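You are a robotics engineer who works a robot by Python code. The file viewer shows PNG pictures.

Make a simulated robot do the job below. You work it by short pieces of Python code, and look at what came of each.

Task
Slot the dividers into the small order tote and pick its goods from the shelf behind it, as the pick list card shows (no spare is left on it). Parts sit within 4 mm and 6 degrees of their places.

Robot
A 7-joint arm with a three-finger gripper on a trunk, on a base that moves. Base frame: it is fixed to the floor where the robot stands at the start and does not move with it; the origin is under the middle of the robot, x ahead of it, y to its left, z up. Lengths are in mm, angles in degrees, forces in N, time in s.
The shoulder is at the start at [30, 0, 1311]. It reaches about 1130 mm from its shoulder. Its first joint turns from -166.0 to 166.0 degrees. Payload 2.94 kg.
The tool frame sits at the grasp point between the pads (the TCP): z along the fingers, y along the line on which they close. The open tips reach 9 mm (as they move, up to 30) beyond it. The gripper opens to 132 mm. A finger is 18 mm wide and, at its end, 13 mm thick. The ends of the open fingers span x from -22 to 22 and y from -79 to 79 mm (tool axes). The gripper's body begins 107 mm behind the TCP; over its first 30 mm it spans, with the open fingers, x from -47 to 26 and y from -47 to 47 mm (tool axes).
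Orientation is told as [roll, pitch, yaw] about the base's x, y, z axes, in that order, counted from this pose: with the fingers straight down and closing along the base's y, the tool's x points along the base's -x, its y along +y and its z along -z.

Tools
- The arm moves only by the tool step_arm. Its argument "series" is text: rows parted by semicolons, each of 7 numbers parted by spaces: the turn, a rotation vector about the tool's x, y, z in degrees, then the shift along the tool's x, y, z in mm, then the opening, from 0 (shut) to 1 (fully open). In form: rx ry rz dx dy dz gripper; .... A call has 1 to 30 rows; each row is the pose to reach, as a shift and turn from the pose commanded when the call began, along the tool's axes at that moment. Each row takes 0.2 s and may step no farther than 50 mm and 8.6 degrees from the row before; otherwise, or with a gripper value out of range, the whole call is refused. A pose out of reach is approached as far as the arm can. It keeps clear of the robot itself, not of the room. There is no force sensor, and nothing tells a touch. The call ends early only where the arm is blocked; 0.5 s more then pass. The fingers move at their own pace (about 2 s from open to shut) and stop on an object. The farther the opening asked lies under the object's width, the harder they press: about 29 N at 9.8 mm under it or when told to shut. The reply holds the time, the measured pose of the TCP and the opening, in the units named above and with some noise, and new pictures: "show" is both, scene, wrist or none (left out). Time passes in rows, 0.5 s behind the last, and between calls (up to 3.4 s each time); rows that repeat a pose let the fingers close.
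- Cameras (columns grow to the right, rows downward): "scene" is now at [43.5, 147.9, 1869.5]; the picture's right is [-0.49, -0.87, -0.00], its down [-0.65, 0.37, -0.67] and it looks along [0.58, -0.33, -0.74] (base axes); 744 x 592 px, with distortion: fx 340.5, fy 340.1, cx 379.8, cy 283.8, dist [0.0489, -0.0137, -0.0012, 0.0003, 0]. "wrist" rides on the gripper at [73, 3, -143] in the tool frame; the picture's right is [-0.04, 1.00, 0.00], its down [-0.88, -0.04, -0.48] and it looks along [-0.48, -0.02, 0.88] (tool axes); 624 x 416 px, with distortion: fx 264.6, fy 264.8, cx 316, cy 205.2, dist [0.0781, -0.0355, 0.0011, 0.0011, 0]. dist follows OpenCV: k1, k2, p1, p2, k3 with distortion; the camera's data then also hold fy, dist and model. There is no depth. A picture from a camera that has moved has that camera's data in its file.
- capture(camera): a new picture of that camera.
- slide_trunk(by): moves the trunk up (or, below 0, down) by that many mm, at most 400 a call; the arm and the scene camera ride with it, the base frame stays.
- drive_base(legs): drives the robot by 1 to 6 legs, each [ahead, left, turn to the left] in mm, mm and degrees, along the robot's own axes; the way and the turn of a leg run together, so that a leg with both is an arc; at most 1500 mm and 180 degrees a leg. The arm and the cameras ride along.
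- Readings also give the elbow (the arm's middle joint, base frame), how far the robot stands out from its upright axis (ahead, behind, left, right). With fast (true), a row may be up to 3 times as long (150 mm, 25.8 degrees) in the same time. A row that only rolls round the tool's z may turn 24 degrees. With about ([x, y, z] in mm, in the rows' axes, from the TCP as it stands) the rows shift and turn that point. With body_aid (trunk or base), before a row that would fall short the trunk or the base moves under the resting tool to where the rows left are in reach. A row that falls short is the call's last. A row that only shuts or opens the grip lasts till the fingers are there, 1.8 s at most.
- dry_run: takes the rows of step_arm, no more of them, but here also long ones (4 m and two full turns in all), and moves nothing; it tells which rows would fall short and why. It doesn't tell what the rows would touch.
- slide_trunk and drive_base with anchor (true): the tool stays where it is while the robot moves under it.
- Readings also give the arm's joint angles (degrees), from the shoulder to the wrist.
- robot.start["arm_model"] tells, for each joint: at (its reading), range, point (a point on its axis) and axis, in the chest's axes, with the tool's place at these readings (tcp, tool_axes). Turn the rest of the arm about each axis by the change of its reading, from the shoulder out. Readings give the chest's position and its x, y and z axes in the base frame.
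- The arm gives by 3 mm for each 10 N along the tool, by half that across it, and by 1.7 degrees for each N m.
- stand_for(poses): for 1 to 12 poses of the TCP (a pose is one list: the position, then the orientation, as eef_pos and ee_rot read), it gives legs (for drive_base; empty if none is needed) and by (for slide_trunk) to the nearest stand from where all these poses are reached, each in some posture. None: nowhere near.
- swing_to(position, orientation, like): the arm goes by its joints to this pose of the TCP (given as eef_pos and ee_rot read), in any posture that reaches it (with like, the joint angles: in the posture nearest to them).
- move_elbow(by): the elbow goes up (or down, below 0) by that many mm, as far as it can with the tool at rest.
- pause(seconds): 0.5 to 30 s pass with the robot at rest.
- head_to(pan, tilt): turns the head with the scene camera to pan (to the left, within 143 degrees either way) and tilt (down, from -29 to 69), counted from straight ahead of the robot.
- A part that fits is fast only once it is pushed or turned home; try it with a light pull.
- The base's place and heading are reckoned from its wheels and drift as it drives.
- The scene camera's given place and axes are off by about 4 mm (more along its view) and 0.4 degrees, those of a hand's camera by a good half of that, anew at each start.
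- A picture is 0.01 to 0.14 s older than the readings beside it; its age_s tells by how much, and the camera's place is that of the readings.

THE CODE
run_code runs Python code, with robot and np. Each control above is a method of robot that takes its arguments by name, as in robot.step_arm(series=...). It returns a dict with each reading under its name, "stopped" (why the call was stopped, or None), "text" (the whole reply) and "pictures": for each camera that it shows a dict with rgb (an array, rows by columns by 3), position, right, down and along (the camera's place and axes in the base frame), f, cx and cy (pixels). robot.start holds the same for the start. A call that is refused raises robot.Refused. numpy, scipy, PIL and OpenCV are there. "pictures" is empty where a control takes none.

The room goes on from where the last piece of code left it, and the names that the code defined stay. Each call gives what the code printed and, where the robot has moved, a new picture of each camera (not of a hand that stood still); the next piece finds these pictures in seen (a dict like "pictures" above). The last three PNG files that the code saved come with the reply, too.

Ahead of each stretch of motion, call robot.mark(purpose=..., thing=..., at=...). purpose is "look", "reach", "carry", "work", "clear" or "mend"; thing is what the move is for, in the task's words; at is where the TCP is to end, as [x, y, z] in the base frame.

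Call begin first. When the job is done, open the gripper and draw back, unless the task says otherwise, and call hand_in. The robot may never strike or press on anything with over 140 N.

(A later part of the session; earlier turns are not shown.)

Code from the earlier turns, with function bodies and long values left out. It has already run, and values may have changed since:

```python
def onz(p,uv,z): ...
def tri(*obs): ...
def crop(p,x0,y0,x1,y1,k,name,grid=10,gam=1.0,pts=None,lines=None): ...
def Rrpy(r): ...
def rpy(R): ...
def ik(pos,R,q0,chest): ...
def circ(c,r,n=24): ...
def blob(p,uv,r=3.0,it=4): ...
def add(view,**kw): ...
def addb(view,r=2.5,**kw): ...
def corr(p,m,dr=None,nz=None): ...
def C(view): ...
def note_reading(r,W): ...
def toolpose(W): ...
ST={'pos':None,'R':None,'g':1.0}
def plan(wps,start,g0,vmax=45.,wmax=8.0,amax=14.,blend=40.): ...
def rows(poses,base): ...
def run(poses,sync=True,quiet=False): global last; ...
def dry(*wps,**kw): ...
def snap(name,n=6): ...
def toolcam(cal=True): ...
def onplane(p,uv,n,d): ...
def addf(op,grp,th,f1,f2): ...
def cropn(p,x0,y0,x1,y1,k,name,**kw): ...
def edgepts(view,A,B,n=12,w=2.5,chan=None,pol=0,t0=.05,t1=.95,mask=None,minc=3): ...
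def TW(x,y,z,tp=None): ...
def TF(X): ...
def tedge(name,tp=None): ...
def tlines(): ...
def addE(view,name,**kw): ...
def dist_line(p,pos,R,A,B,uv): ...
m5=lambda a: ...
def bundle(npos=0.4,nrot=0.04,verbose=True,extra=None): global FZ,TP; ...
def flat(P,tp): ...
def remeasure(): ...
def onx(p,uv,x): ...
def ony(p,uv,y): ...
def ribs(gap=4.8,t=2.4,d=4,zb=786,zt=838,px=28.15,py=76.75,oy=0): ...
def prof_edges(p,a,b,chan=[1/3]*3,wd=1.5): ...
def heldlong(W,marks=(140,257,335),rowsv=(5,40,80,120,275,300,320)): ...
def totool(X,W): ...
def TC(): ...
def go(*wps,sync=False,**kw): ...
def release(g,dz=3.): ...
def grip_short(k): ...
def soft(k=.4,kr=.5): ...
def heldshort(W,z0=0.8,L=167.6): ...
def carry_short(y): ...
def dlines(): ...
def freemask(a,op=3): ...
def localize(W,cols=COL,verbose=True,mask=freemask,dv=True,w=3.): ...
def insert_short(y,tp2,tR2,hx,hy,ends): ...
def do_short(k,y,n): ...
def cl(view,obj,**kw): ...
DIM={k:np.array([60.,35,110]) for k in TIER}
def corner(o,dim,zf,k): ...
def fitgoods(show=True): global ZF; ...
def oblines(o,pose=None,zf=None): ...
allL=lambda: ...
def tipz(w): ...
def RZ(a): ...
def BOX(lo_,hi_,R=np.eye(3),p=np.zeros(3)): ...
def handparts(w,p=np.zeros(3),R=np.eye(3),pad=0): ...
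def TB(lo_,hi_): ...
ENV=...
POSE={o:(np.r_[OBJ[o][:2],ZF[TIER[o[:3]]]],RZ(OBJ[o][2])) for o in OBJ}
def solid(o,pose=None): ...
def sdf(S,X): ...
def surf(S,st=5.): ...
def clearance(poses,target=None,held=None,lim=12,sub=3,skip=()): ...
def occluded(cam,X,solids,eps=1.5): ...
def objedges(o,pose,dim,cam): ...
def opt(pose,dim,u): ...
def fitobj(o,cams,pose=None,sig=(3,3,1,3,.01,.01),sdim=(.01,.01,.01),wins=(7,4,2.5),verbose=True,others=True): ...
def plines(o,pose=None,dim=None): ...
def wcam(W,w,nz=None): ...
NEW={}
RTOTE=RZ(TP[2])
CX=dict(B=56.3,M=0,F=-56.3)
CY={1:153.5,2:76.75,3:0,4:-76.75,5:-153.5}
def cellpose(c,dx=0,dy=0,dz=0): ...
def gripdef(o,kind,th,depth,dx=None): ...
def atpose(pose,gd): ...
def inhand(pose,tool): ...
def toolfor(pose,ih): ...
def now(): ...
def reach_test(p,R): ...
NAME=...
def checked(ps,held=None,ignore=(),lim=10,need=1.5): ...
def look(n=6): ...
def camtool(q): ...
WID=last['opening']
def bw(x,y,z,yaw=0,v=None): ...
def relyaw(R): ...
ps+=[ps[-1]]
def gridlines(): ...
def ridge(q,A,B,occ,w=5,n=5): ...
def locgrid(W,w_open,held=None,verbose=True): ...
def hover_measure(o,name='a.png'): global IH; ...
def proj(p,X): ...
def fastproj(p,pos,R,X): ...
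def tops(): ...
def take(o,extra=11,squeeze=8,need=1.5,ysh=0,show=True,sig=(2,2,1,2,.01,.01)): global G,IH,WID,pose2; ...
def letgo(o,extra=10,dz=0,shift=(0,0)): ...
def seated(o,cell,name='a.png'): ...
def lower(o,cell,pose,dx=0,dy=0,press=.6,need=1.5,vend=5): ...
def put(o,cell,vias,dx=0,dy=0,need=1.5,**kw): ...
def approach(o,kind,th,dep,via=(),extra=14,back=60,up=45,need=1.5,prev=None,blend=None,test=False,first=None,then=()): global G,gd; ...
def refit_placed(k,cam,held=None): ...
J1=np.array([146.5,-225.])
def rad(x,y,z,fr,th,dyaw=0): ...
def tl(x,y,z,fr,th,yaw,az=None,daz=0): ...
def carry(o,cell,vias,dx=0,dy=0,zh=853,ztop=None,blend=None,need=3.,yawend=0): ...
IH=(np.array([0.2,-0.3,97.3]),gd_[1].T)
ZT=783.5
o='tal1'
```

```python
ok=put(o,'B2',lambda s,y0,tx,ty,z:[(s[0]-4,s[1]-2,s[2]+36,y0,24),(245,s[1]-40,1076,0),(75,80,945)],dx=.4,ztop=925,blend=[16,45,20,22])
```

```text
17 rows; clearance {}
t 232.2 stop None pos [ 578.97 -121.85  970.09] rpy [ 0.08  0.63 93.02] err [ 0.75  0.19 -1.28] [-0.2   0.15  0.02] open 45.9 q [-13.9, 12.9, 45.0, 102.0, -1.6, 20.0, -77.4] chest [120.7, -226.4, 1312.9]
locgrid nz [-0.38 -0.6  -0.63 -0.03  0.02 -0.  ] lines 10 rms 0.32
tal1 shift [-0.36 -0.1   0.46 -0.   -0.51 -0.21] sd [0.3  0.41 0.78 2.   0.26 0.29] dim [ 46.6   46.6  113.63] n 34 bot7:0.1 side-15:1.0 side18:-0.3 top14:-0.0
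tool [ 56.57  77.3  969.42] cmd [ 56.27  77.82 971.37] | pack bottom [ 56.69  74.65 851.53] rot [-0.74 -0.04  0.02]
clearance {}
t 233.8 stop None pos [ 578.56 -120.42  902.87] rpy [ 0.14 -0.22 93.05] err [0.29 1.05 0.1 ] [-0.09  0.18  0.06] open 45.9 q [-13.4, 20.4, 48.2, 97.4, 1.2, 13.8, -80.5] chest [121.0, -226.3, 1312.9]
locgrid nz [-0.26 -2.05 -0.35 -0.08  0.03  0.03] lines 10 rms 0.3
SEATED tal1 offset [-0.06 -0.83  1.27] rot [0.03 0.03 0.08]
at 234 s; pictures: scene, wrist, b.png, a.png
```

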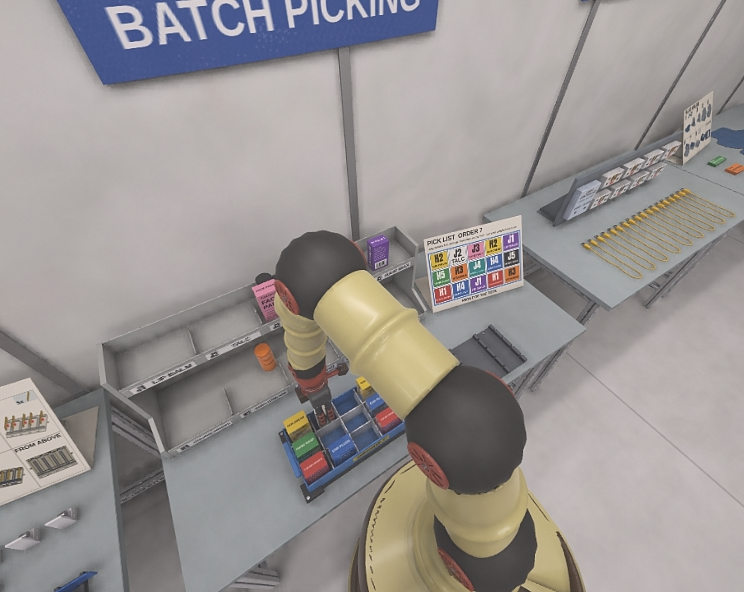

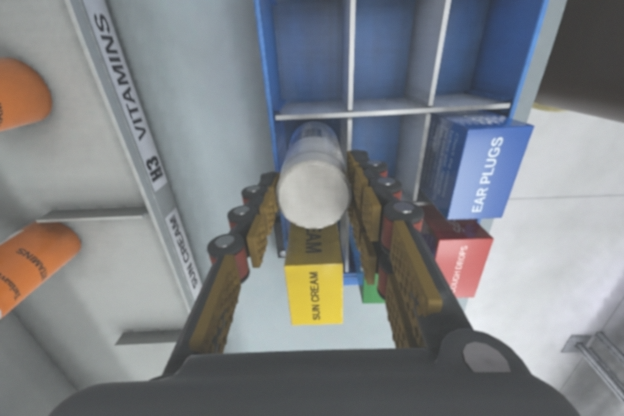

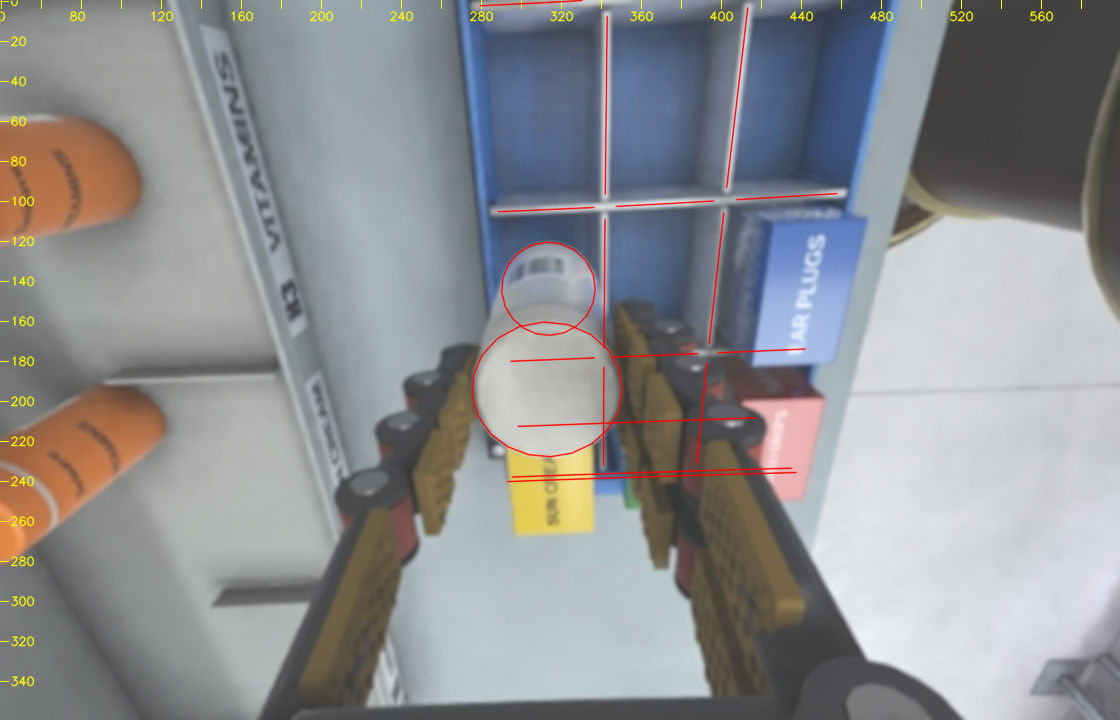

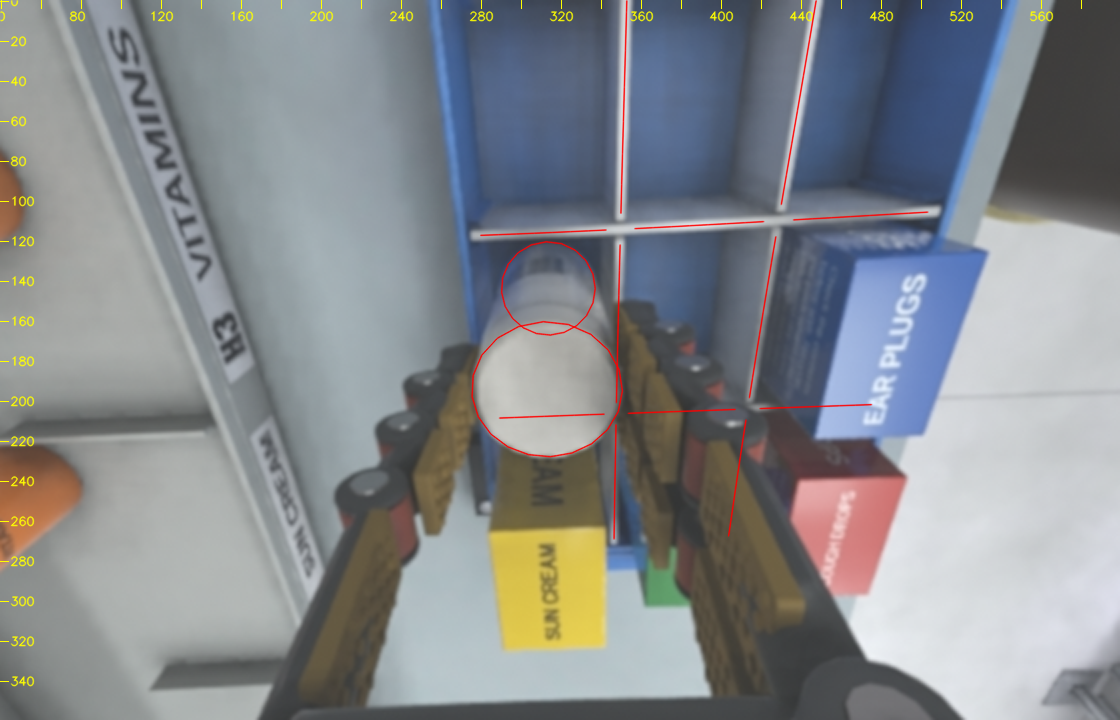

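```python
letgo('tal1',dz=1,extra=9)
o='ora2'; gd_=gripdef(o,'A',24,19); fut=[atpose((TW(170,40,935),RTOTE),gd_),atpose(cellpose('M2',dz=145),gd_),atpose(cellpose('M2'),gd_)]
Vv=[tl(130,55,1000,.6,8,35)]
if approach(o,'A',24,19,via=Vv,prev='tal1',up=50,extra=16,blend=[20,50],then=fut,back=62): take(o,extra=13,sig=(2,2,1,.01,.01,.01))
```

```text
open 55.1
18 rows; clearance {}
t 239.1 stop None pos [ 771.14 -173.72  980.28] rpy [  0.13 -24.04   2.97] err [ 0.27 -1.82 -0.43] [ 0.12 -0.04 -0.06] open 60.4 q [-5.2, 16.5, 50.7, 85.2, -13.8, 3.3, 16.0] chest [122.6, -227.2, 1311.5]
ora2 shift [ 1.49 -1.99  0.57 -0.   -0.   -0.  ] sd [0.74 0.2  0.86 0.01 0.01 0.01] dim [ 45.97  45.97 100.95] n 45 bot9:0.2 side-18:0.0 side18:0.1 top20:-0.3
5 rows; clearance {}
t 241.6 stop None pos [ 796.75 -171.69  923.22] rpy [ -0.25 -23.92   3.11] err [-0.9   0.76 -1.42] [-0.24  0.07 -0.08] open 46.0 q [-5.1, 22.2, 57.3, 73.0, -18.4, 3.4, 20.3] chest [122.9, -227.0, 1311.5]
ora2 shift [ 0.74 -0.1  -0.27 -0.07  0.56  0.56] sd [0.9  0.4  0.77 3.   0.33 0.44] dim [ 45.97  45.97 100.82] n 36 bot9:-0.0 side-15:0.3 side16:0.4 top16:0.5
width 46.0 in hand [ 35.47   0.53 101.23] planned [ 36.65   0.   101.99]
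at 242 s; pictures: scene, wrist, b.png, a.png
```

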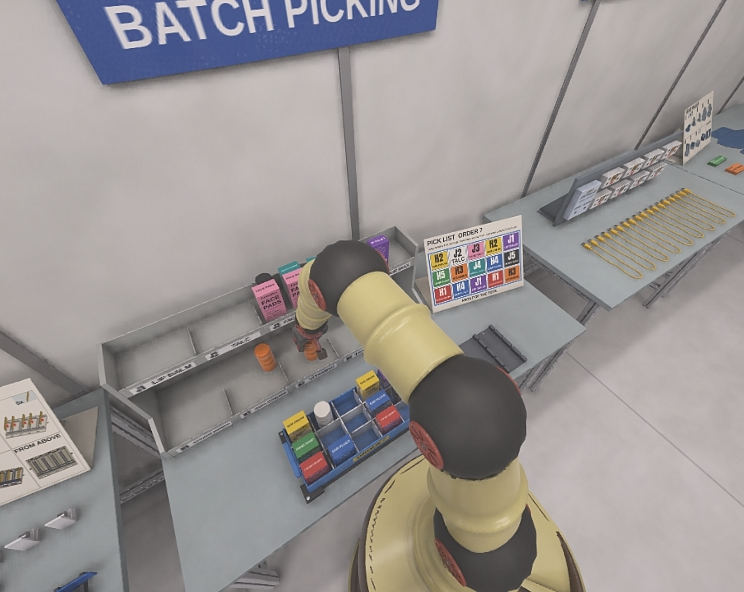

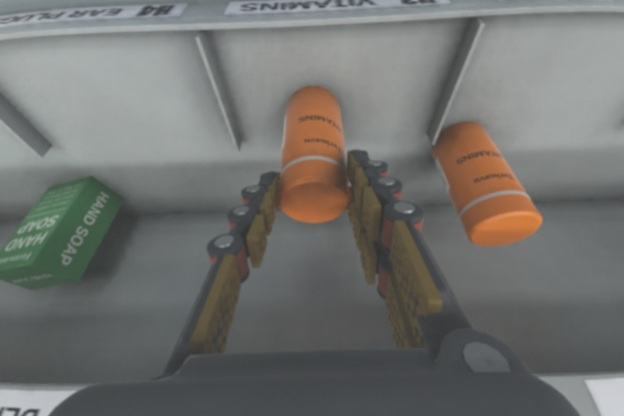

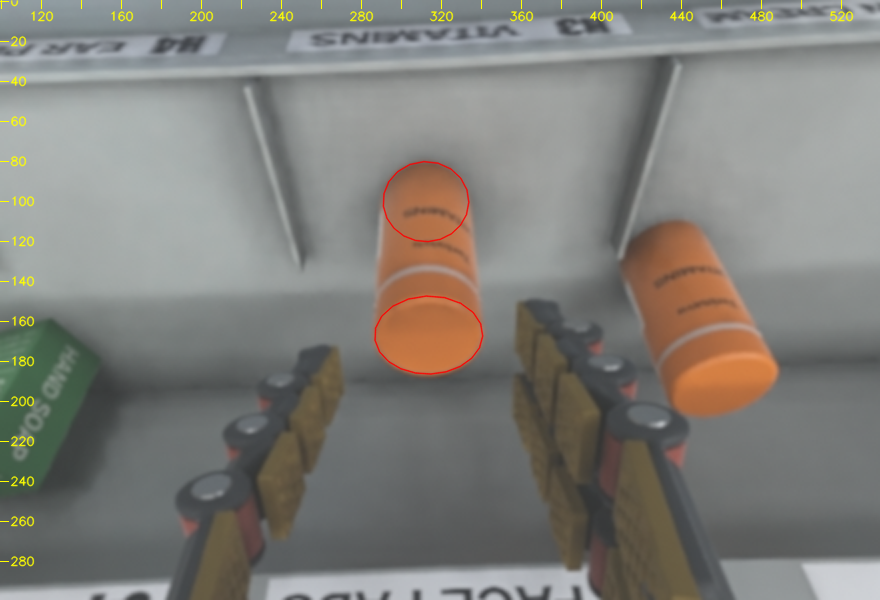

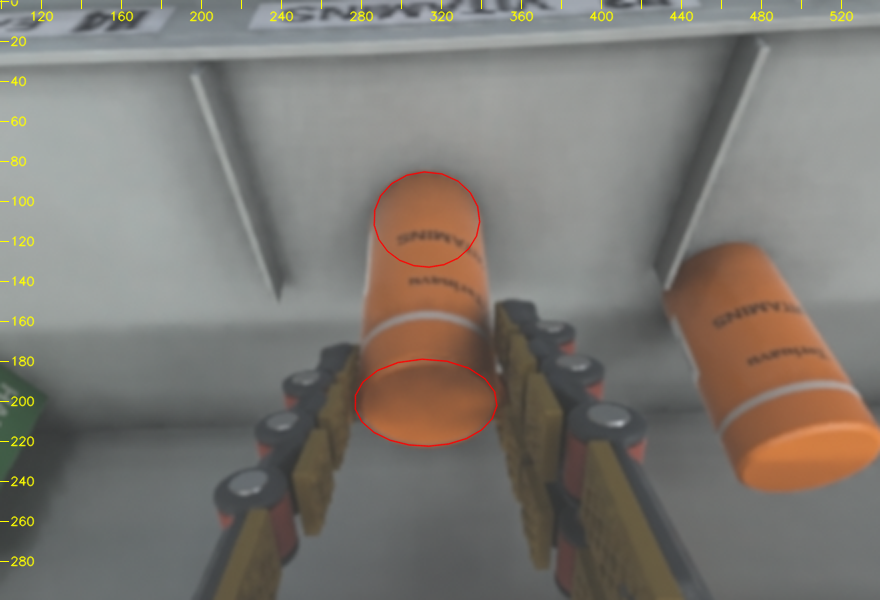

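```python
ok=carry(o,'M2',lambda s,y0,tx,ty,z:[(s[0]-14,s[1],s[2]+40,y0,26),(190,38,935,0)],dy=-1,ztop=935,zh=906,blend=[18,40,14])
if ok:
    W,cam,pose=hover_measure(o,'b.png')
    for k in ('grn1','tal1','blu1'): NEW[k]=refit_placed(k,cam,(o,pose))
    crop(cam[0],220,50,420,250,5,'a.png',lines=plines(o,pose))
```

```text
13 rows; clearance {}
t 244.5 stop None pos [ 513.16 -127.27 1013.03] rpy [ -0.86 -24.4    3.42] err [ 0.71 -0.58  0.2 ] [ 0.01  0.07 -0.  ] open 46.0 q [-20.8, -51.3, 96.3, 102.0, -40.1, 12.5, 55.5] chest [117.2, -227.1, 1313.9]
locgrid nz [-0.24 -0.25 -1.59 -0.02  0.08  0.05] lines 17 rms 0.37
ora2 shift [ 0.08 -0.32 -0.29 -0.    0.3   0.1 ] sd [0.69 0.34 0.59 2.   0.31 0.38] dim [ 45.94  45.94 100.77] n 35 bot9:0.1 side-16:0.5 side16:-0.1 top14:0.1
tool [  -9.37   75.94 1011.26] cmd [  -9.65   76.7  1012.83] | pack bottom [ -0.09  75.18 904.12] rot [0.29 0.25 0.05]
grn1 shift [-0.77 -0.48  0.02 -0.85  0.   -0.  ] sd [0.38 0.26 0.47 0.58 0.01 0.01] dim [ 60.86  40.83 103.4 ] n 37 BR3:0.0 FL3:-0.2 FRc3:0.2 TB7:-0.4 TFc7:0.3 TL7:0.0 TRc7:-0.1
    grn1 M1 offset [-0.65  0.89 -0.98] yaw 0.1
tal1 shift [0. 0. 0. 0. 0. 0.] sd [1.5  1.5  0.5  1.5  0.01 0.01] dim [ 46.42  46.42 113.6 ] n 0 
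    tal1 B2 offset [-0.06 -0.83  0.  ] yaw 0.1
blu1 shift [ 0.96  0.65  0.22  0.07 -0.   -0.  ] sd [0.37 0.27 0.48 0.77 0.01 0.01] dim [63.04 36.9  98.02] n 19 TB7:-0.1 TL6:0.5 TR6:-0.4
    blu1 F2 offset [ 1.35 -1.48 -0.78] yaw 0.1
at 245 s; pictures: scene, wrist, b.png, a.png
```

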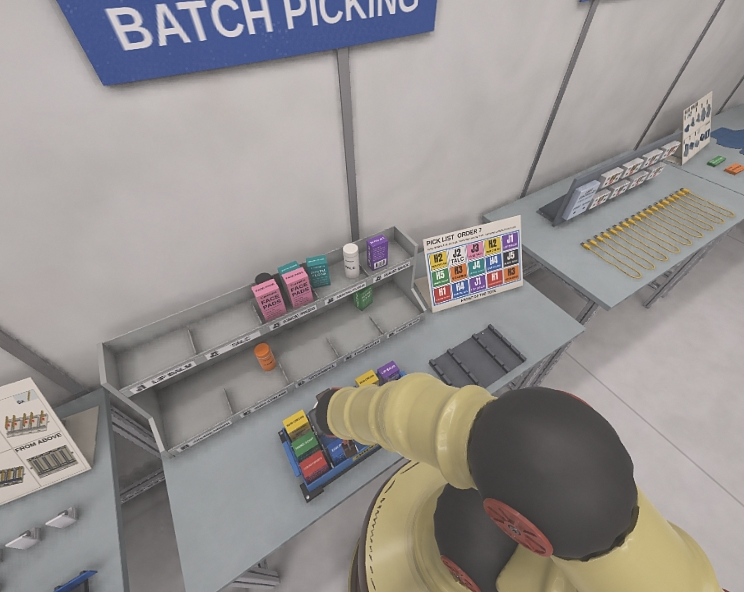

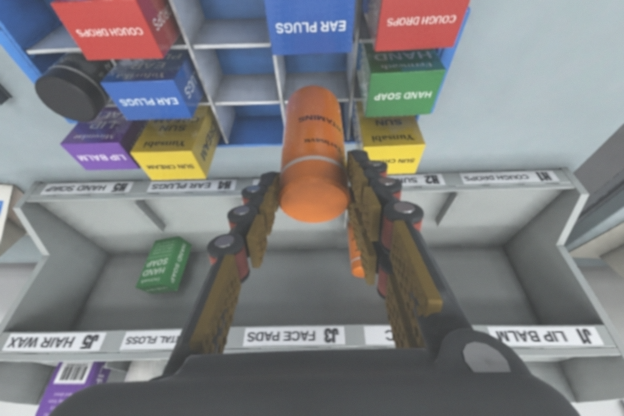

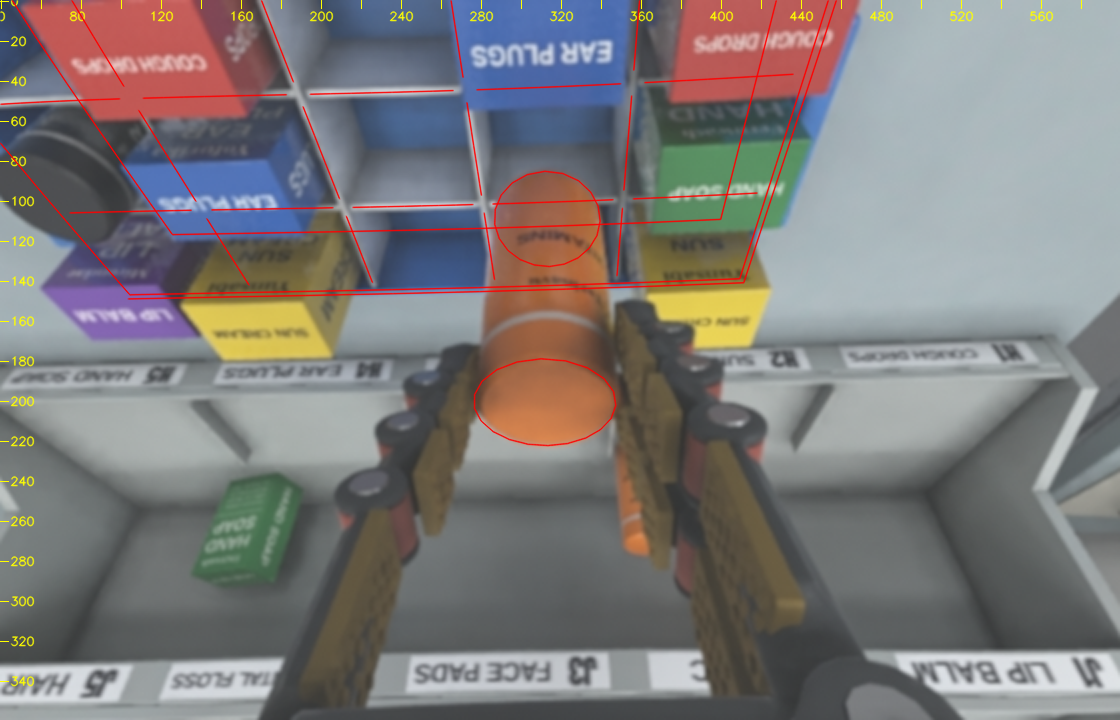

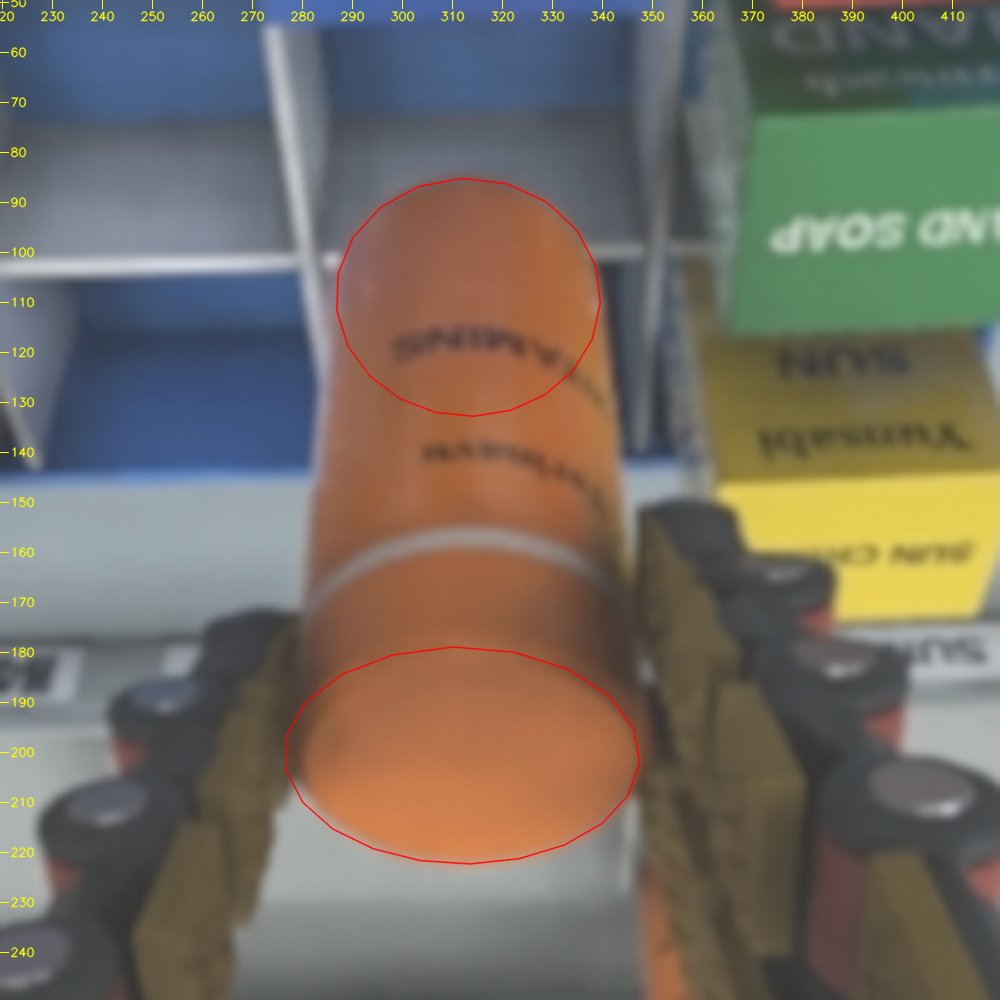

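```python
import inspect
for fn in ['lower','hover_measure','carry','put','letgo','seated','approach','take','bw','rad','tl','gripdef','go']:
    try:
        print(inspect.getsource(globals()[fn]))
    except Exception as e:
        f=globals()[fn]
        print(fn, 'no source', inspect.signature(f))
print(o, CX, CY)
```

```text
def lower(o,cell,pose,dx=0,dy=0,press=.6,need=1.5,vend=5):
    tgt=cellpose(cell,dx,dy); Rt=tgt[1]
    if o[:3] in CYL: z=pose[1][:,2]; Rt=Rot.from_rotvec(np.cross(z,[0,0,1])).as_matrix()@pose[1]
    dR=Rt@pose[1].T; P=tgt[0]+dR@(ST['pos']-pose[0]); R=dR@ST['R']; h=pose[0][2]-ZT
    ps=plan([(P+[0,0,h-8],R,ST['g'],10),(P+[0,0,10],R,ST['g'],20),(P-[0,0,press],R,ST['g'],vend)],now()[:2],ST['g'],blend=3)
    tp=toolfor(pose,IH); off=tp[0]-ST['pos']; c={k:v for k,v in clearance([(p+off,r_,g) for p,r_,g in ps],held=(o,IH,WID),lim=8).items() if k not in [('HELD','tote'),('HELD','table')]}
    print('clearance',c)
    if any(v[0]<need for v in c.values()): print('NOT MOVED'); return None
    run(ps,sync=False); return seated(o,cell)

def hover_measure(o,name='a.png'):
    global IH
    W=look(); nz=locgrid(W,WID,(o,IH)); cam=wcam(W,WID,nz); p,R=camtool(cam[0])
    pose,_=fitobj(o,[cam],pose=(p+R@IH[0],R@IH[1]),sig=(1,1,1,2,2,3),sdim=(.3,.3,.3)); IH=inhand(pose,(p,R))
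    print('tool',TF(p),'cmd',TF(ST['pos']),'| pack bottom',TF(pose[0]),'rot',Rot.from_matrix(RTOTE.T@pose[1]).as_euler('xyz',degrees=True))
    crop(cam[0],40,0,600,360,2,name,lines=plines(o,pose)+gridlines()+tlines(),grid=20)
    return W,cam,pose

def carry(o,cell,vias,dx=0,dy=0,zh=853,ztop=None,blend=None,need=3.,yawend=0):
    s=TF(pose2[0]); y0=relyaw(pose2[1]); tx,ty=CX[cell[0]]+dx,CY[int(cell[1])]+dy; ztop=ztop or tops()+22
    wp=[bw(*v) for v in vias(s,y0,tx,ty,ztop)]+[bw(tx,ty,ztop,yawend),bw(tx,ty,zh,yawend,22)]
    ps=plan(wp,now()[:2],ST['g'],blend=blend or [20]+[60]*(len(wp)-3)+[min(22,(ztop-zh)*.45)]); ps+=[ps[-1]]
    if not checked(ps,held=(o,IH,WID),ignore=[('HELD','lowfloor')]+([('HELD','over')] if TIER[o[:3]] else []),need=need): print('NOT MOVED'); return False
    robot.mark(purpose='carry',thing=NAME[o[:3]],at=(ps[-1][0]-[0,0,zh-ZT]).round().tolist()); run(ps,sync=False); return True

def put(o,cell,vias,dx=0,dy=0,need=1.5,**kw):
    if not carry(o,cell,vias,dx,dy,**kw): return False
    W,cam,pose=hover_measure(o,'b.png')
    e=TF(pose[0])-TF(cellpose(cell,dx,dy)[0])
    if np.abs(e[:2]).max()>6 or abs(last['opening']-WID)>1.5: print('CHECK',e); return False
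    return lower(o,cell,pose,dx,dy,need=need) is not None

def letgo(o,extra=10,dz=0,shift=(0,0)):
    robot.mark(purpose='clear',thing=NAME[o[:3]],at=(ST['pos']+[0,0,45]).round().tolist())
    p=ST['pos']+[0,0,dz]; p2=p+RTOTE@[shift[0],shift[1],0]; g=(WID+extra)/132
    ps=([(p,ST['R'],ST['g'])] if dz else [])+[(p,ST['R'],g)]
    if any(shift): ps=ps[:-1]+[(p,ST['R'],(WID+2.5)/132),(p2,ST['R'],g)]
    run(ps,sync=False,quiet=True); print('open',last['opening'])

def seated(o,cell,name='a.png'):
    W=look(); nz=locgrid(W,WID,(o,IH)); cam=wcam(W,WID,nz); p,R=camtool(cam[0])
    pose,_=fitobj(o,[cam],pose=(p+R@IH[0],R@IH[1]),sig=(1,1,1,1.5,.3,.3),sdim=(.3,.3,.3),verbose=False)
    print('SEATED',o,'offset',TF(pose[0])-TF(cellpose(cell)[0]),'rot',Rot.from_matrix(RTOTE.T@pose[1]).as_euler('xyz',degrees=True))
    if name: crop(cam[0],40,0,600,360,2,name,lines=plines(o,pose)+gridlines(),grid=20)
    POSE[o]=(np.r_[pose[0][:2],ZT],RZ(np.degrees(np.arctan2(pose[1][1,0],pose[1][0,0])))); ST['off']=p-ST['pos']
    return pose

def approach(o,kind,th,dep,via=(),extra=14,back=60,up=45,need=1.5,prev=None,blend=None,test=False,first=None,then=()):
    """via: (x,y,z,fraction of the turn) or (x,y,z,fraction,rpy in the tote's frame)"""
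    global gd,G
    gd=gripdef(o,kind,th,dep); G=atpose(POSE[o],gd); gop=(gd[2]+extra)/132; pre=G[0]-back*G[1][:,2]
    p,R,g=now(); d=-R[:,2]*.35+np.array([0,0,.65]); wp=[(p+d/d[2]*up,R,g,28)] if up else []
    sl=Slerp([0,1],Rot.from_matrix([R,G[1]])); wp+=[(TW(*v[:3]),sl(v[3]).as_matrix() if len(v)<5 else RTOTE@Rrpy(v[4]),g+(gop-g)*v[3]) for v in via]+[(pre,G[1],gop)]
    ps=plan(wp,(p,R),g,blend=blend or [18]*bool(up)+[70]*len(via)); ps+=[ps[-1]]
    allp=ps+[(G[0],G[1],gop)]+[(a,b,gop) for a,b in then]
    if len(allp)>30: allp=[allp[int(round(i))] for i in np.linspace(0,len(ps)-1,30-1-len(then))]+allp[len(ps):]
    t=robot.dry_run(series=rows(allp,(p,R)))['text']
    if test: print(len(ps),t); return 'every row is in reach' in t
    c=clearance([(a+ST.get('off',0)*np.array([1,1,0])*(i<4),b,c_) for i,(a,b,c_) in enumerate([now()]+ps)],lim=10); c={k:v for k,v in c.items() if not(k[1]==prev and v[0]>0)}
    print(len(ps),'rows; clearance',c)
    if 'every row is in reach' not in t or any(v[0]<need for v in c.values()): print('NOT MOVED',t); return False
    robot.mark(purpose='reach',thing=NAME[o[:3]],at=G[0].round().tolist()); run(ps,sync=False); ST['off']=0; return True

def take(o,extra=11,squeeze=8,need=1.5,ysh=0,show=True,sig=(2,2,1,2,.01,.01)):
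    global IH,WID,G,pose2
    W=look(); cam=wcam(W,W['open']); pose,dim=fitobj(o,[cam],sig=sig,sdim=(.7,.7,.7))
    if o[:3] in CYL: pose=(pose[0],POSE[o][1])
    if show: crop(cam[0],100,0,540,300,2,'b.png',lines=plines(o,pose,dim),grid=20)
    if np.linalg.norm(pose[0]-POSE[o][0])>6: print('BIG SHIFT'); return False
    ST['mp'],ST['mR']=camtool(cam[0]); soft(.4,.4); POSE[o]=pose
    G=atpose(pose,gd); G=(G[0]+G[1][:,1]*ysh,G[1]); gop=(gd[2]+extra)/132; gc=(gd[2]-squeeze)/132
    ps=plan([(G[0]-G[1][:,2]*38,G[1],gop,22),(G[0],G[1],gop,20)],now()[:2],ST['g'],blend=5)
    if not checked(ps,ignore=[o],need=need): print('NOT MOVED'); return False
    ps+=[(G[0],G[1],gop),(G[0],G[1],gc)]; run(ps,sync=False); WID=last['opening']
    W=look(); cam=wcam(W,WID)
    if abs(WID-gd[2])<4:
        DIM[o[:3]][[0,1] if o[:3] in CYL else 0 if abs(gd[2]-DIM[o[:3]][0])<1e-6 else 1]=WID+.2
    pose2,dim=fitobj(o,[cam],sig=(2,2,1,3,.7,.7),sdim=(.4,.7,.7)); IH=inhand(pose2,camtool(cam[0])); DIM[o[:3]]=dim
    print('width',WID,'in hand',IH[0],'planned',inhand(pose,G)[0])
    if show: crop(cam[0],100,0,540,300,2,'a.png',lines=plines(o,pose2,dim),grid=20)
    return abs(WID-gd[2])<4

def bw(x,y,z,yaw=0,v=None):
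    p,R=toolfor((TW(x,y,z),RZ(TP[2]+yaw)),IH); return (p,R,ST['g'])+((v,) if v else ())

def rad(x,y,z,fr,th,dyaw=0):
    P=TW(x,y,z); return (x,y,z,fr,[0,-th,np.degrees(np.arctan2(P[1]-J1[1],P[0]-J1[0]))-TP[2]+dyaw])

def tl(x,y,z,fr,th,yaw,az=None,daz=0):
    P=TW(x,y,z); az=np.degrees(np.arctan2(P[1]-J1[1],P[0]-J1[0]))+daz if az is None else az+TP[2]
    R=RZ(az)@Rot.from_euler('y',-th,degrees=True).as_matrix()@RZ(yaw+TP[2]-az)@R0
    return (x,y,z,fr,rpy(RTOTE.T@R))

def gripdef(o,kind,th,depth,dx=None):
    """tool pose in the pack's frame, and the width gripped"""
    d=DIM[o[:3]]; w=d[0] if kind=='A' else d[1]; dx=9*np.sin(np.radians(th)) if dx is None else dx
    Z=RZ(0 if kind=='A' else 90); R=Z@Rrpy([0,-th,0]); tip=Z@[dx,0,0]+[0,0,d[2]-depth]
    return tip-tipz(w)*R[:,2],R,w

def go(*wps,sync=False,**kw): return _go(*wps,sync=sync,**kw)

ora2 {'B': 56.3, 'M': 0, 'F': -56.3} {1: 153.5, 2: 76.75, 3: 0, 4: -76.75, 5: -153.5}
at 245 s; pictures: none, as the robot has not moved
```

```python
print(TF(pose[0]), DIM['ora'], WID, IH[0], ST.get('off'))
print({k:(TF(POSE[k][0]).round(1), round(relyaw(POSE[k][1]),1)) for k in POSE})
print({k:(TF(NEW[k][0]).round(1)) for k in NEW})
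p_,R_,g_=bw(0,CY[2]-1,853,0)
print(TF(p_), TF(ST['pos']))
ps=plan([bw(0,CY[2]-1,853,0,22)],now()[:2],ST['g'])
print(len(ps), clearance(ps,held=(o,IH,WID),lim=8))
```

```text
[ -0.09  75.18 904.12] [ 45.97  45.97 100.82] 46.0 [ 35.68   0.74 101.45] 0
{'blk1': (array([ 395.6,   67.4, 1038.4]), np.float64(0.0)), 'blk2': (array([  -0.2, -153.2,  782.5]), np.float64(-89.9)), 'blu2': (array([ -0.2, -77.3, 782.5]), np.float64(0.1)), 'grn1': (array([  0.1, 154.9, 782.5]), np.float64(1.0)), 'grn2': (array([ 377.4, -250.5,  815.2]), np.float64(15.7)), 'lip1': (array([  56.7, -154. ,  782.5]), np.float64(-0.1)), 'lip2': (array([ 343.5, -293.9, 1038.4]), np.float64(0.2)), 'ora1': (array([320.2, 154.8, 815.8]), np.float64(0.0)), 'pnk1': (array([ 333. ,   78. , 1038.1]), np.float64(-1.6)), 'pnk2': (array([ 333.3,   -9.4, 1038.1]), np.float64(-2.3)), 'red1': (array([-56.3, 155.3, 782.5]), np.float64(-0.2)), 'red2': (array([-56. , -75.8, 782.5]), np.float64(0.2)), 'tal1': (array([ 56.2,  75.9, 783.5]), np.float64(0.1)), 'tal2': (array([ 353.1, -202.1, 1038.5]), np.float64(0.0)), 'tea1': (array([ 385.5,  -10.4, 1038.3]), np.float64(0.9)), 'tea2': (array([ 370.3,  -92. , 1038.2]), np.float64(-17.4)), 'yel1': (array([ 57.7, -76.9, 782.5]), np.float64(0.1)), 'yel2': (array([ 58.3, 152.1, 782.5]), np.float64(0.0)), 'blu1': (array([-55.9,  74.6, 782.5]), np.float64(0.0)), 'ora2': (array([280.7,  15.7, 816.6]), np.float64(0.0))}
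Traceback (most recent call last):
  File "code94", line 3, in <module>
    print({k:(TF(NEW[k][0]).round(1)) for k in NEW})
              ~~^^^^^^^^^^^
  File "code25", line 23, in TF
    c,s=np.cos(np.radians(TP[2])),np.sin(np.radians(TP[2])); X=np.array(X,float); d=X[...,:2]-TP[:2]
                                                               ~~~~~~~~^^^^^^^^^
ValueError: setting an array element with a sequence. The requested array has an inhomogeneous shape after 2 dimensions. The detected shape was (2, 3) + inhomogeneous part.
at 245 s; pictures: none, as the robot has not moved
```

```python
print({k:(TF(NEW[k][0][0]).round(1)) for k in NEW})
p_,R_,g_=bw(0,CY[2]-1,853,0)
print(TF(p_), TF(ST['pos']))
ps=plan([bw(0,CY[2]-1,853,0,22)],now()[:2],ST['g'])
print(len(ps), clearance(ps,held=(o,IH,WID),lim=8))
print(DIM)
```

```text
Traceback (most recent call last):
  File "code95", line 1, in <module>
    print({k:(TF(NEW[k][0][0]).round(1)) for k in NEW})
              ~~^^^^^^^^^^^^^^
  File "code25", line 23, in TF
    c,s=np.cos(np.radians(TP[2])),np.sin(np.radians(TP[2])); X=np.array(X,float); d=X[...,:2]-TP[:2]
                                                                                    ~^^^^^^^^
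IndexError: too many indices for array: array is 0-dimensional, but 1 were indexed
at 245 s; pictures: none, as the robot has not moved
```

```python
print(NEW)
p_,R_,g_=bw(0,CY[2]-1,853,0)
print(TF(p_), TF(ST['pos']))
ps=plan([bw(0,CY[2]-1,853,0,22)],now()[:2],ST['g'])
print(len(ps), clearance(ps,held=(o,IH,WID),lim=8))
print(DIM)
```

```text
{'blk1': ((array([ 917.63, -114.19, 1041.13]), array([[ 1.  , -0.05, -0.  ],
       [ 0.05,  1.  ,  0.  ],
       [ 0.  , -0.  ,  1.  ]])), array([45.2 , 45.2 , 89.36])), 'blk2': ((array([ 883.17, -553.74, 1040.95]), array([[ 1.  , -0.05,  0.  ],
       [ 0.05,  1.  , -0.  ],
       [-0.  ,  0.  ,  1.  ]])), array([46.03, 46.03, 91.  ])), 'blu1': (array([ 467.3 , -130.56,  782.72]), array([[ 1.  , -0.06, -0.  ],
       [ 0.06,  1.  ,  0.  ],
       [ 0.  , -0.  ,  1.  ]])), 'blu2': ((array([ 776.25, -289.  ,  815.23]), array([[ 1.  , -0.05, -0.  ],
       [ 0.05,  1.  , -0.  ],
       [ 0.  ,  0.  ,  1.  ]])), array([63.25, 37.65, 98.03])), 'grn1': (array([517.26, -48.64, 782.52]), array([[ 1.  , -0.06, -0.  ],
       [ 0.06,  1.  , -0.  ],
       [ 0.  ,  0.  ,  1.  ]])), 'grn2': ((array([ 916.5 , -432.65,  815.24]), array([[ 0.95, -0.32,  0.  ],
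       [ 0.32,  0.95, -0.  ],
       [-0.  ,  0.  ,  1.  ]])), array([ 60.8 ,  40.  , 103.67])), 'lip1': ((array([ 866.72,  222.3 , 1040.74]), array([[ 1.  , -0.03, -0.  ],
       [ 0.03,  1.  ,  0.  ],
       [ 0.  , -0.  ,  1.  ]])), array([ 59.33,  38.83, 106.99])), 'lip2': ((array([ 885.01, -477.75, 1041.1 ]), array([[ 1.  , -0.06, -0.  ],
       [ 0.06,  1.  , -0.  ],
       [ 0.  ,  0.  ,  1.  ]])), array([ 58.76,  38.44, 107.05])), 'ora1': ((array([837.65, -30.94, 815.76]), array([[ 1.  , -0.05, -0.  ],
       [ 0.05,  1.  , -0.  ],
       [ 0.  ,  0.  ,  1.  ]])), array([ 45.37,  45.37, 100.96])), 'ora2': ((array([ 804.04, -170.11,  815.99]), array([[ 1.  , -0.05, -0.  ],
       [ 0.05,  1.  ,  0.  ],
       [ 0.  , -0.  ,  1.  ]])), array([ 45.51,  45.51, 100.83])), 'pnk1': ((array([ 854.57, -106.96, 1040.76]), array([[ 1.  , -0.03,  0.  ],
       [ 0.03,  1.  ,  0.  ],
       [-0.  , -0.  ,  1.  ]])), array([ 64.13,  42.17, 113.31])), 'pnk2': ((array([ 859.58, -194.18, 1040.81]), array([[ 1.  , -0.01,  0.  ],
       [ 0.01,  1.  ,  0.  ],
       [-0.  , -0.  ,  1.  ]])), array([ 63.71,  41.6 , 113.29])), 'red1': (array([461.63, -50.7 , 782.49]), array([[ 1.  , -0.05, -0.  ],
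       [ 0.05,  1.  ,  0.  ],
       [ 0.  , -0.  ,  1.  ]])), 'red2': (array([ 474.36, -281.49,  782.71]), array([[ 1.  , -0.06, -0.  ],
       [ 0.06,  1.  ,  0.  ],
       [ 0.  , -0.  ,  1.  ]])), 'tal1': (array([ 578.29, -123.93,  783.5 ]), array([[ 1.  , -0.06,  0.  ],
       [ 0.06,  1.  ,  0.  ],
       [ 0.  ,  0.  ,  1.  ]])), 'tal2': ((array([ 889.7 , -385.62, 1041.2 ]), array([[ 1.  , -0.05, -0.  ],
       [ 0.05,  1.  ,  0.  ],
       [ 0.  , -0.  ,  1.  ]])), array([ 45.7 ,  45.7 , 110.41])), 'tea1': ((array([ 911.69, -192.38, 1041.04]), array([[ 1.  , -0.07, -0.  ],
       [ 0.07,  1.  ,  0.  ],
       [ 0.  , -0.  ,  1.  ]])), array([60.14, 36.9 , 99.54])), 'tea2': ((array([ 900.97, -274.69, 1040.92]), array([[ 0.97,  0.25,  0.  ],
       [-0.25,  0.97, -0.  ],
       [-0.  ,  0.  ,  1.  ]])), array([60.34, 38.03, 99.76])), 'yel1': ((array([829.26,  87.4 , 815.43]), array([[ 0.87, -0.49,  0.  ],
       [ 0.49,  0.87, -0.  ],
       [ 0.  ,  0.  ,  1.  ]])), array([ 60.18,  40.33, 122.78])), 'yel2': (array([576.27, -47.75, 783.07]), array([[ 1.  , -0.05, -0.  ],
       [ 0.05,  1.  ,  0.  ],
       [ 0.  , -0.  ,  1.  ]]))}
[ -9.74  77.06 960.1 ] [  -9.65   76.7  1012.83]
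4 {}
{'red': array([60.92, 38.03, 97.68]), 'blu': array([62.93, 36.89, 97.98]), 'yel': array([ 58.97,  39.41, 123.22]), 'grn': array([ 60.86,  40.74, 103.4 ]), 'ora': array([ 45.97,  45.97, 100.82]), 'lip': array([ 58.76,  36.8 , 110.34]), 'pnk': array([ 63.62,  41.58, 116.  ]), 'tea': array([ 59.94,  37.16, 102.35]), 'tal': array([ 46.42,  46.42, 113.6 ]), 'blk': array([46.21, 46.21, 93.05])}
at 245 s; pictures: none, as the robot has not moved
```

```python
robot.mark(purpose='carry',thing=NAME['ora'],at=(p_-[0,0,853-ZT]).round().tolist())
run(ps+[ps[-1]],sync=False)
W,cam,pose=hover_measure(o,'b.png')
e=TF(pose[0])-TF(cellpose('M2',0,-1)[0]); print(e)
if np.abs(e[:2]).max()<4: r=lower(o,'M2',pose,0,-1)
```

```text
t 246.0 stop None pos [ 511.09 -125.91  959.37] rpy [ -1.31 -24.63   3.73] err [-1.25  0.44 -0.73] [-0.1  -0.06  0.11] open 46.0 q [-21.5, -36.8, 96.4, 98.8, -100.9, 8.8, 117.6] chest [117.0, -227.7, 1316.3]
locgrid nz [ 0.12 -0.66 -1.04 -0.    0.04 -0.02] lines 16 rms 0.31
ora2 shift [ 0.24 -0.13  0.01  0.01 -0.21  0.5 ] sd [0.72 0.3  0.59 2.   0.3  0.52] dim [ 45.98  45.98 100.79] n 35 bot6:0.1 side-18:0.5 side15:-0.7 top16:0.1
tool [-10.95  76.84 958.24] cmd [ -9.74  77.06 960.1 ] | pack bottom [ -1.8   74.86 851.16] rot [-0.31  0.48  0.09]
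[-1.8  -0.89 67.66]
clearance {('fing_mid', 'grn1'): (3.6, 6.0), ('fing_mid', 'blu1'): (5.2, 6.0), ('fing_mid', 'red1'): (6.7, 6.0)}
t 247.7 stop None pos [ 513.73 -125.03  893.95] rpy [ -0.84 -25.14   3.47] err [0.52 0.97 2.18] [ 0.02 -0.08  0.05] open 46.0 q [-21.4, -18.9, 96.5, 92.0, -147.8, 15.8, 165.4] chest [117.3, -227.9, 1316.3]
locgrid nz [ 0.25 -0.48 -1.94  0.02  0.07 -0.01] lines 11 rms 0.39
SEATED ora2 offset [1.87 0.02 1.38] rot [ 0.2  -0.03  0.06]
at 248 s; pictures: scene, wrist, b.png, a.png
```

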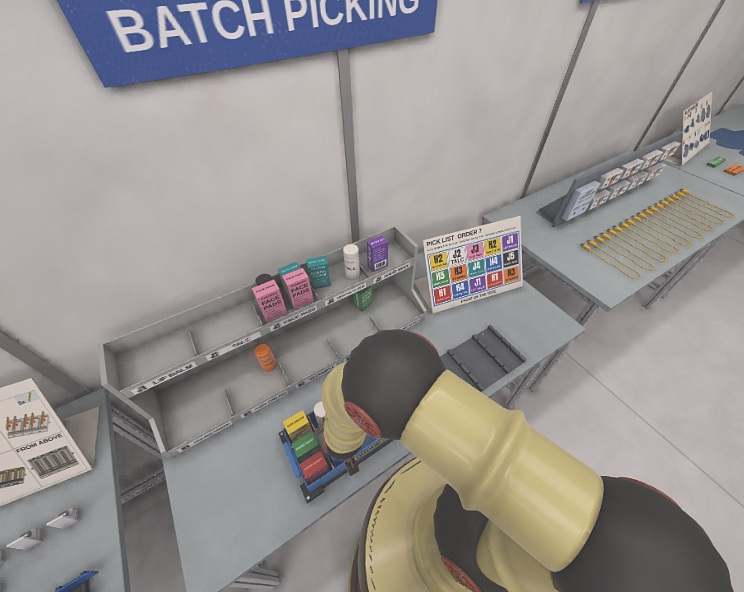

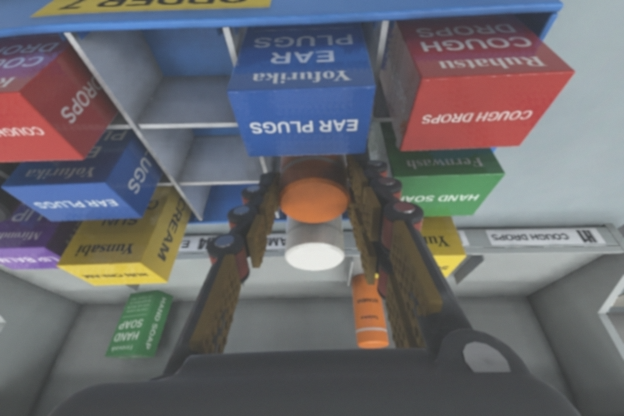

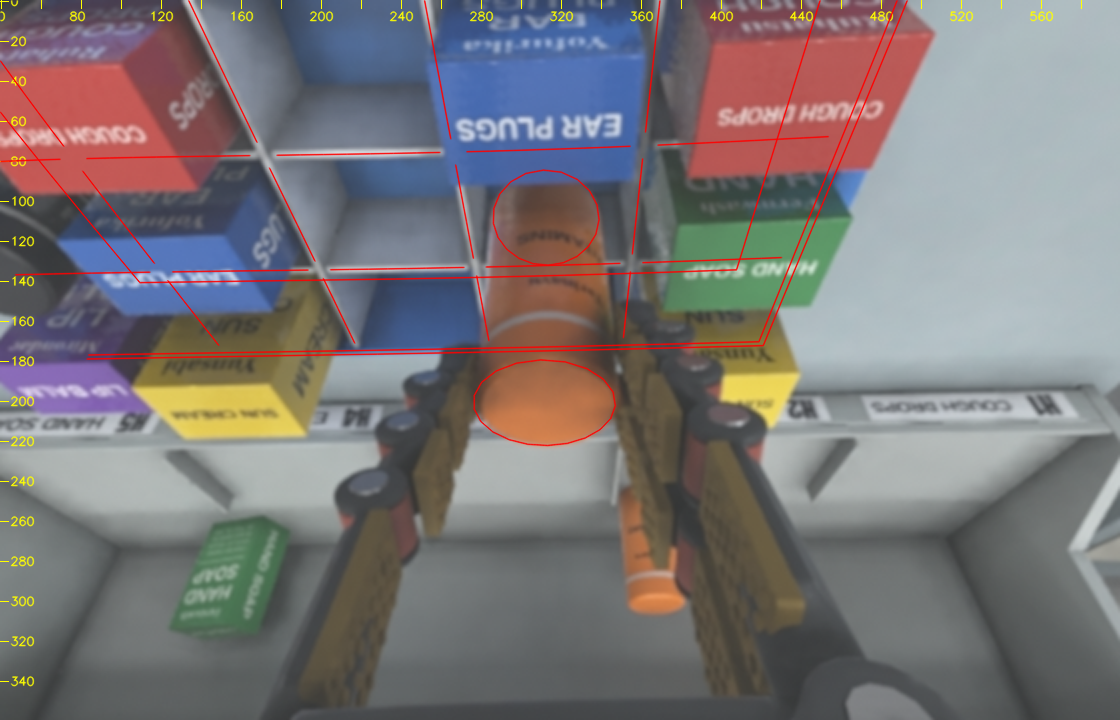

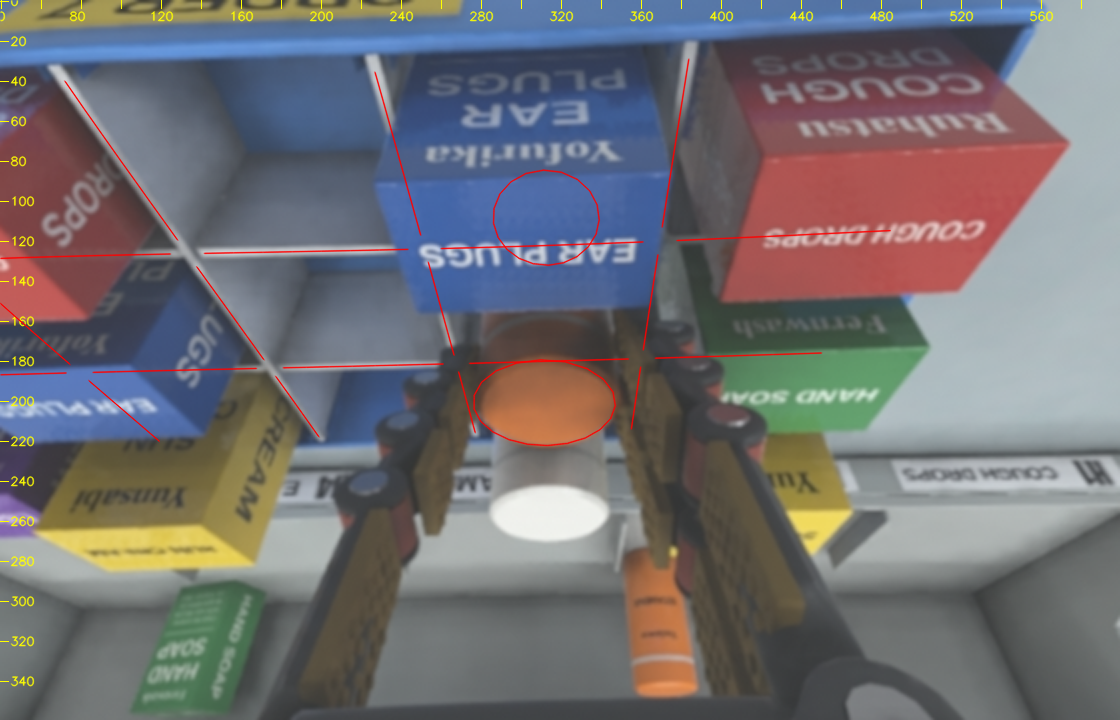

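```python
print([(round(j['range'][0]),round(j['range'][1])) for j in robot.start['arm_model']['joints']] if 'joints' in robot.start['arm_model'] else robot.start['arm_model'])
print(relyaw(POSE['tea2'][1]), TF(POSE['tea2'][0]))
gd_=gripdef('tea2','B',0,20); G_=atpose(POSE['tea2'],gd_); print(TF(G_[0]), rpy(RTOTE.T@G_[1]), gd_[2])
print(rpy(RTOTE.T@ST['R']), TF(ST['pos']), J1)
```

```text
{'at': [54.47, -2.63, 17.26, 100.71, 0.04, 64.59, -54.49], 'range': [[-164.0, 164.0], [-84.0, 118.0], [-26.0, 95.0], [2.0, 147.0], [-164.0, 164.0], [-115.0, 115.0], [-172.0, 172.0]], 'point': [[27.5, 1.6, -176.9], [27.1, 1.9, 1.1], [20.6, 10.5, 224.5], [76.4, -67.8, 430.6], [156.1, -179.5, 411.9], [303.8, -386.1, 292.4], [304.1, -386.3, 222.4]], 'axis': [[0.0022, -0.0014, -1.0], [0.8138, 0.5812, 0.001], [0.8138, 0.5812, 0.001], [0.8138, 0.5812, 0.001], [0.5262, -0.7361, -0.4257], [0.814, 0.5809, 0.0016], [0.0034, -0.002, -1.0]], 'slides': [False, False, False, False, False, False, False], 'tcp': [304.8, -386.7, 24.4], 'tool_axes': [[-1.0, 0.0, -0.0034], [0.0, 1.0, -0.002], [0.0034, -0.002, -1.0]]}
-17.374266733706712 [ 370.34  -91.98 1038.22]
[ 370.34  -91.98 1149.24] [ 0.   -0.   72.63] 37.16434965713761
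[ -0.86 -25.05   0.35] [ -8.85  77.35 891.77] [ 146.5 -225. ]
at 248 s; pictures: none, as the robot has not moved
```

```python
o='tea2'
gd_=gripdef('tea2','B',0,20); G_=atpose(POSE['tea2'],gd_)
RB=RTOTE@Rrpy([0,0,90]); hz=G_[0][2]-POSE['tea2'][0][2]
fut=[(TW(366,-92,1038+40+hz),G_[1]),(TW(245,-70,1080+hz),RB),(TW(0,0,930+hz),RB),(TW(0,0,ZT+hz),RB)]
for via,bl in [([(40,55,1030,.2,[0,-14,8]),(250,-60,1222,.85)],[22,50,70]),([(200,-40,1200,.8)],[22,90])]:
    approach('tea2','B',0,20,via=via,prev='ora2',up=50,extra=16,back=62,blend=bl,test=True,then=fut)
```

```text
18 would fall short: row 7, 8, 9, 10, 11, 12, 13, 14, 15, 16, 17, 18, 19, 20, 21, 22, 23 (row 7: joint 5 at its end (1 is at the shoulder); short by 9.0 mm and 1.0 degrees; another posture of the arm reaches the last pose; with body_aid the robot looks for a place from which the rows are in reach)
18 would fall short: row 9, 10, 11, 12, 13, 14, 15, 16, 17, 18, 19, 20, 21, 22, 23 (row 9: joint 5 at its end (1 is at the shoulder); short by 37.0 mm and 6.0 degrees; another posture of the arm reaches the last pose; with body_aid the robot looks for a place from which the rows are in reach)
at 248 s; pictures: scene, wrist
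```

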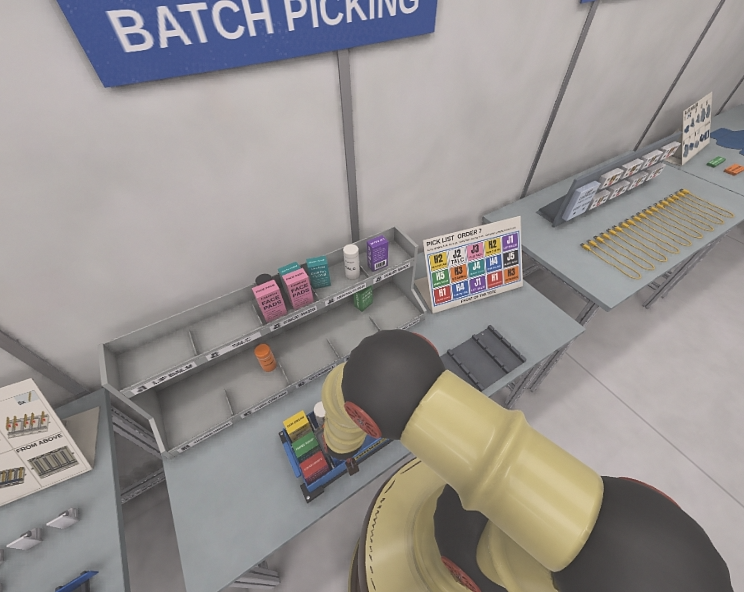

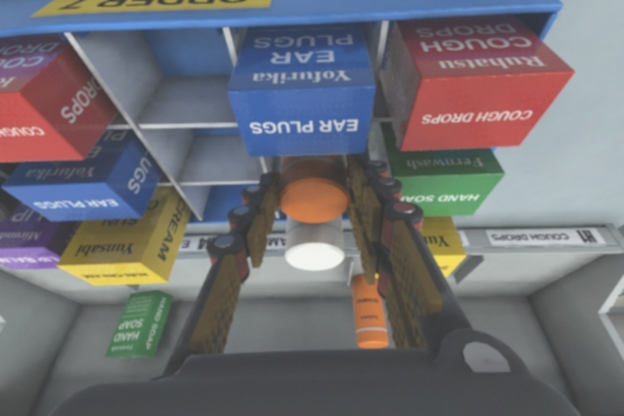

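```python
for via,bl in [([tl(10,65,1035,.2,18,5,az=-2),(250,-60,1222,.85)],[22,50,70]),
               ([tl(20,60,1035,.2,15,10,az=-5),tl(250,-60,1222,.85,2,62,az=-10)],[22,50,70]),
               ([tl(30,50,1050,.2,14,14,az=-10),tl(250,-60,1222,.85,2,62,az=-10)],[22,60,70])]:
    approach('tea2','B',0,20,via=via,prev='ora2',up=50,extra=16,back=62,blend=bl,test=True,then=fut)
```

```text
18 every row is in reach
18 every row is in reach
18 every row is in reach
at 248 s; pictures: scene, wrist
```

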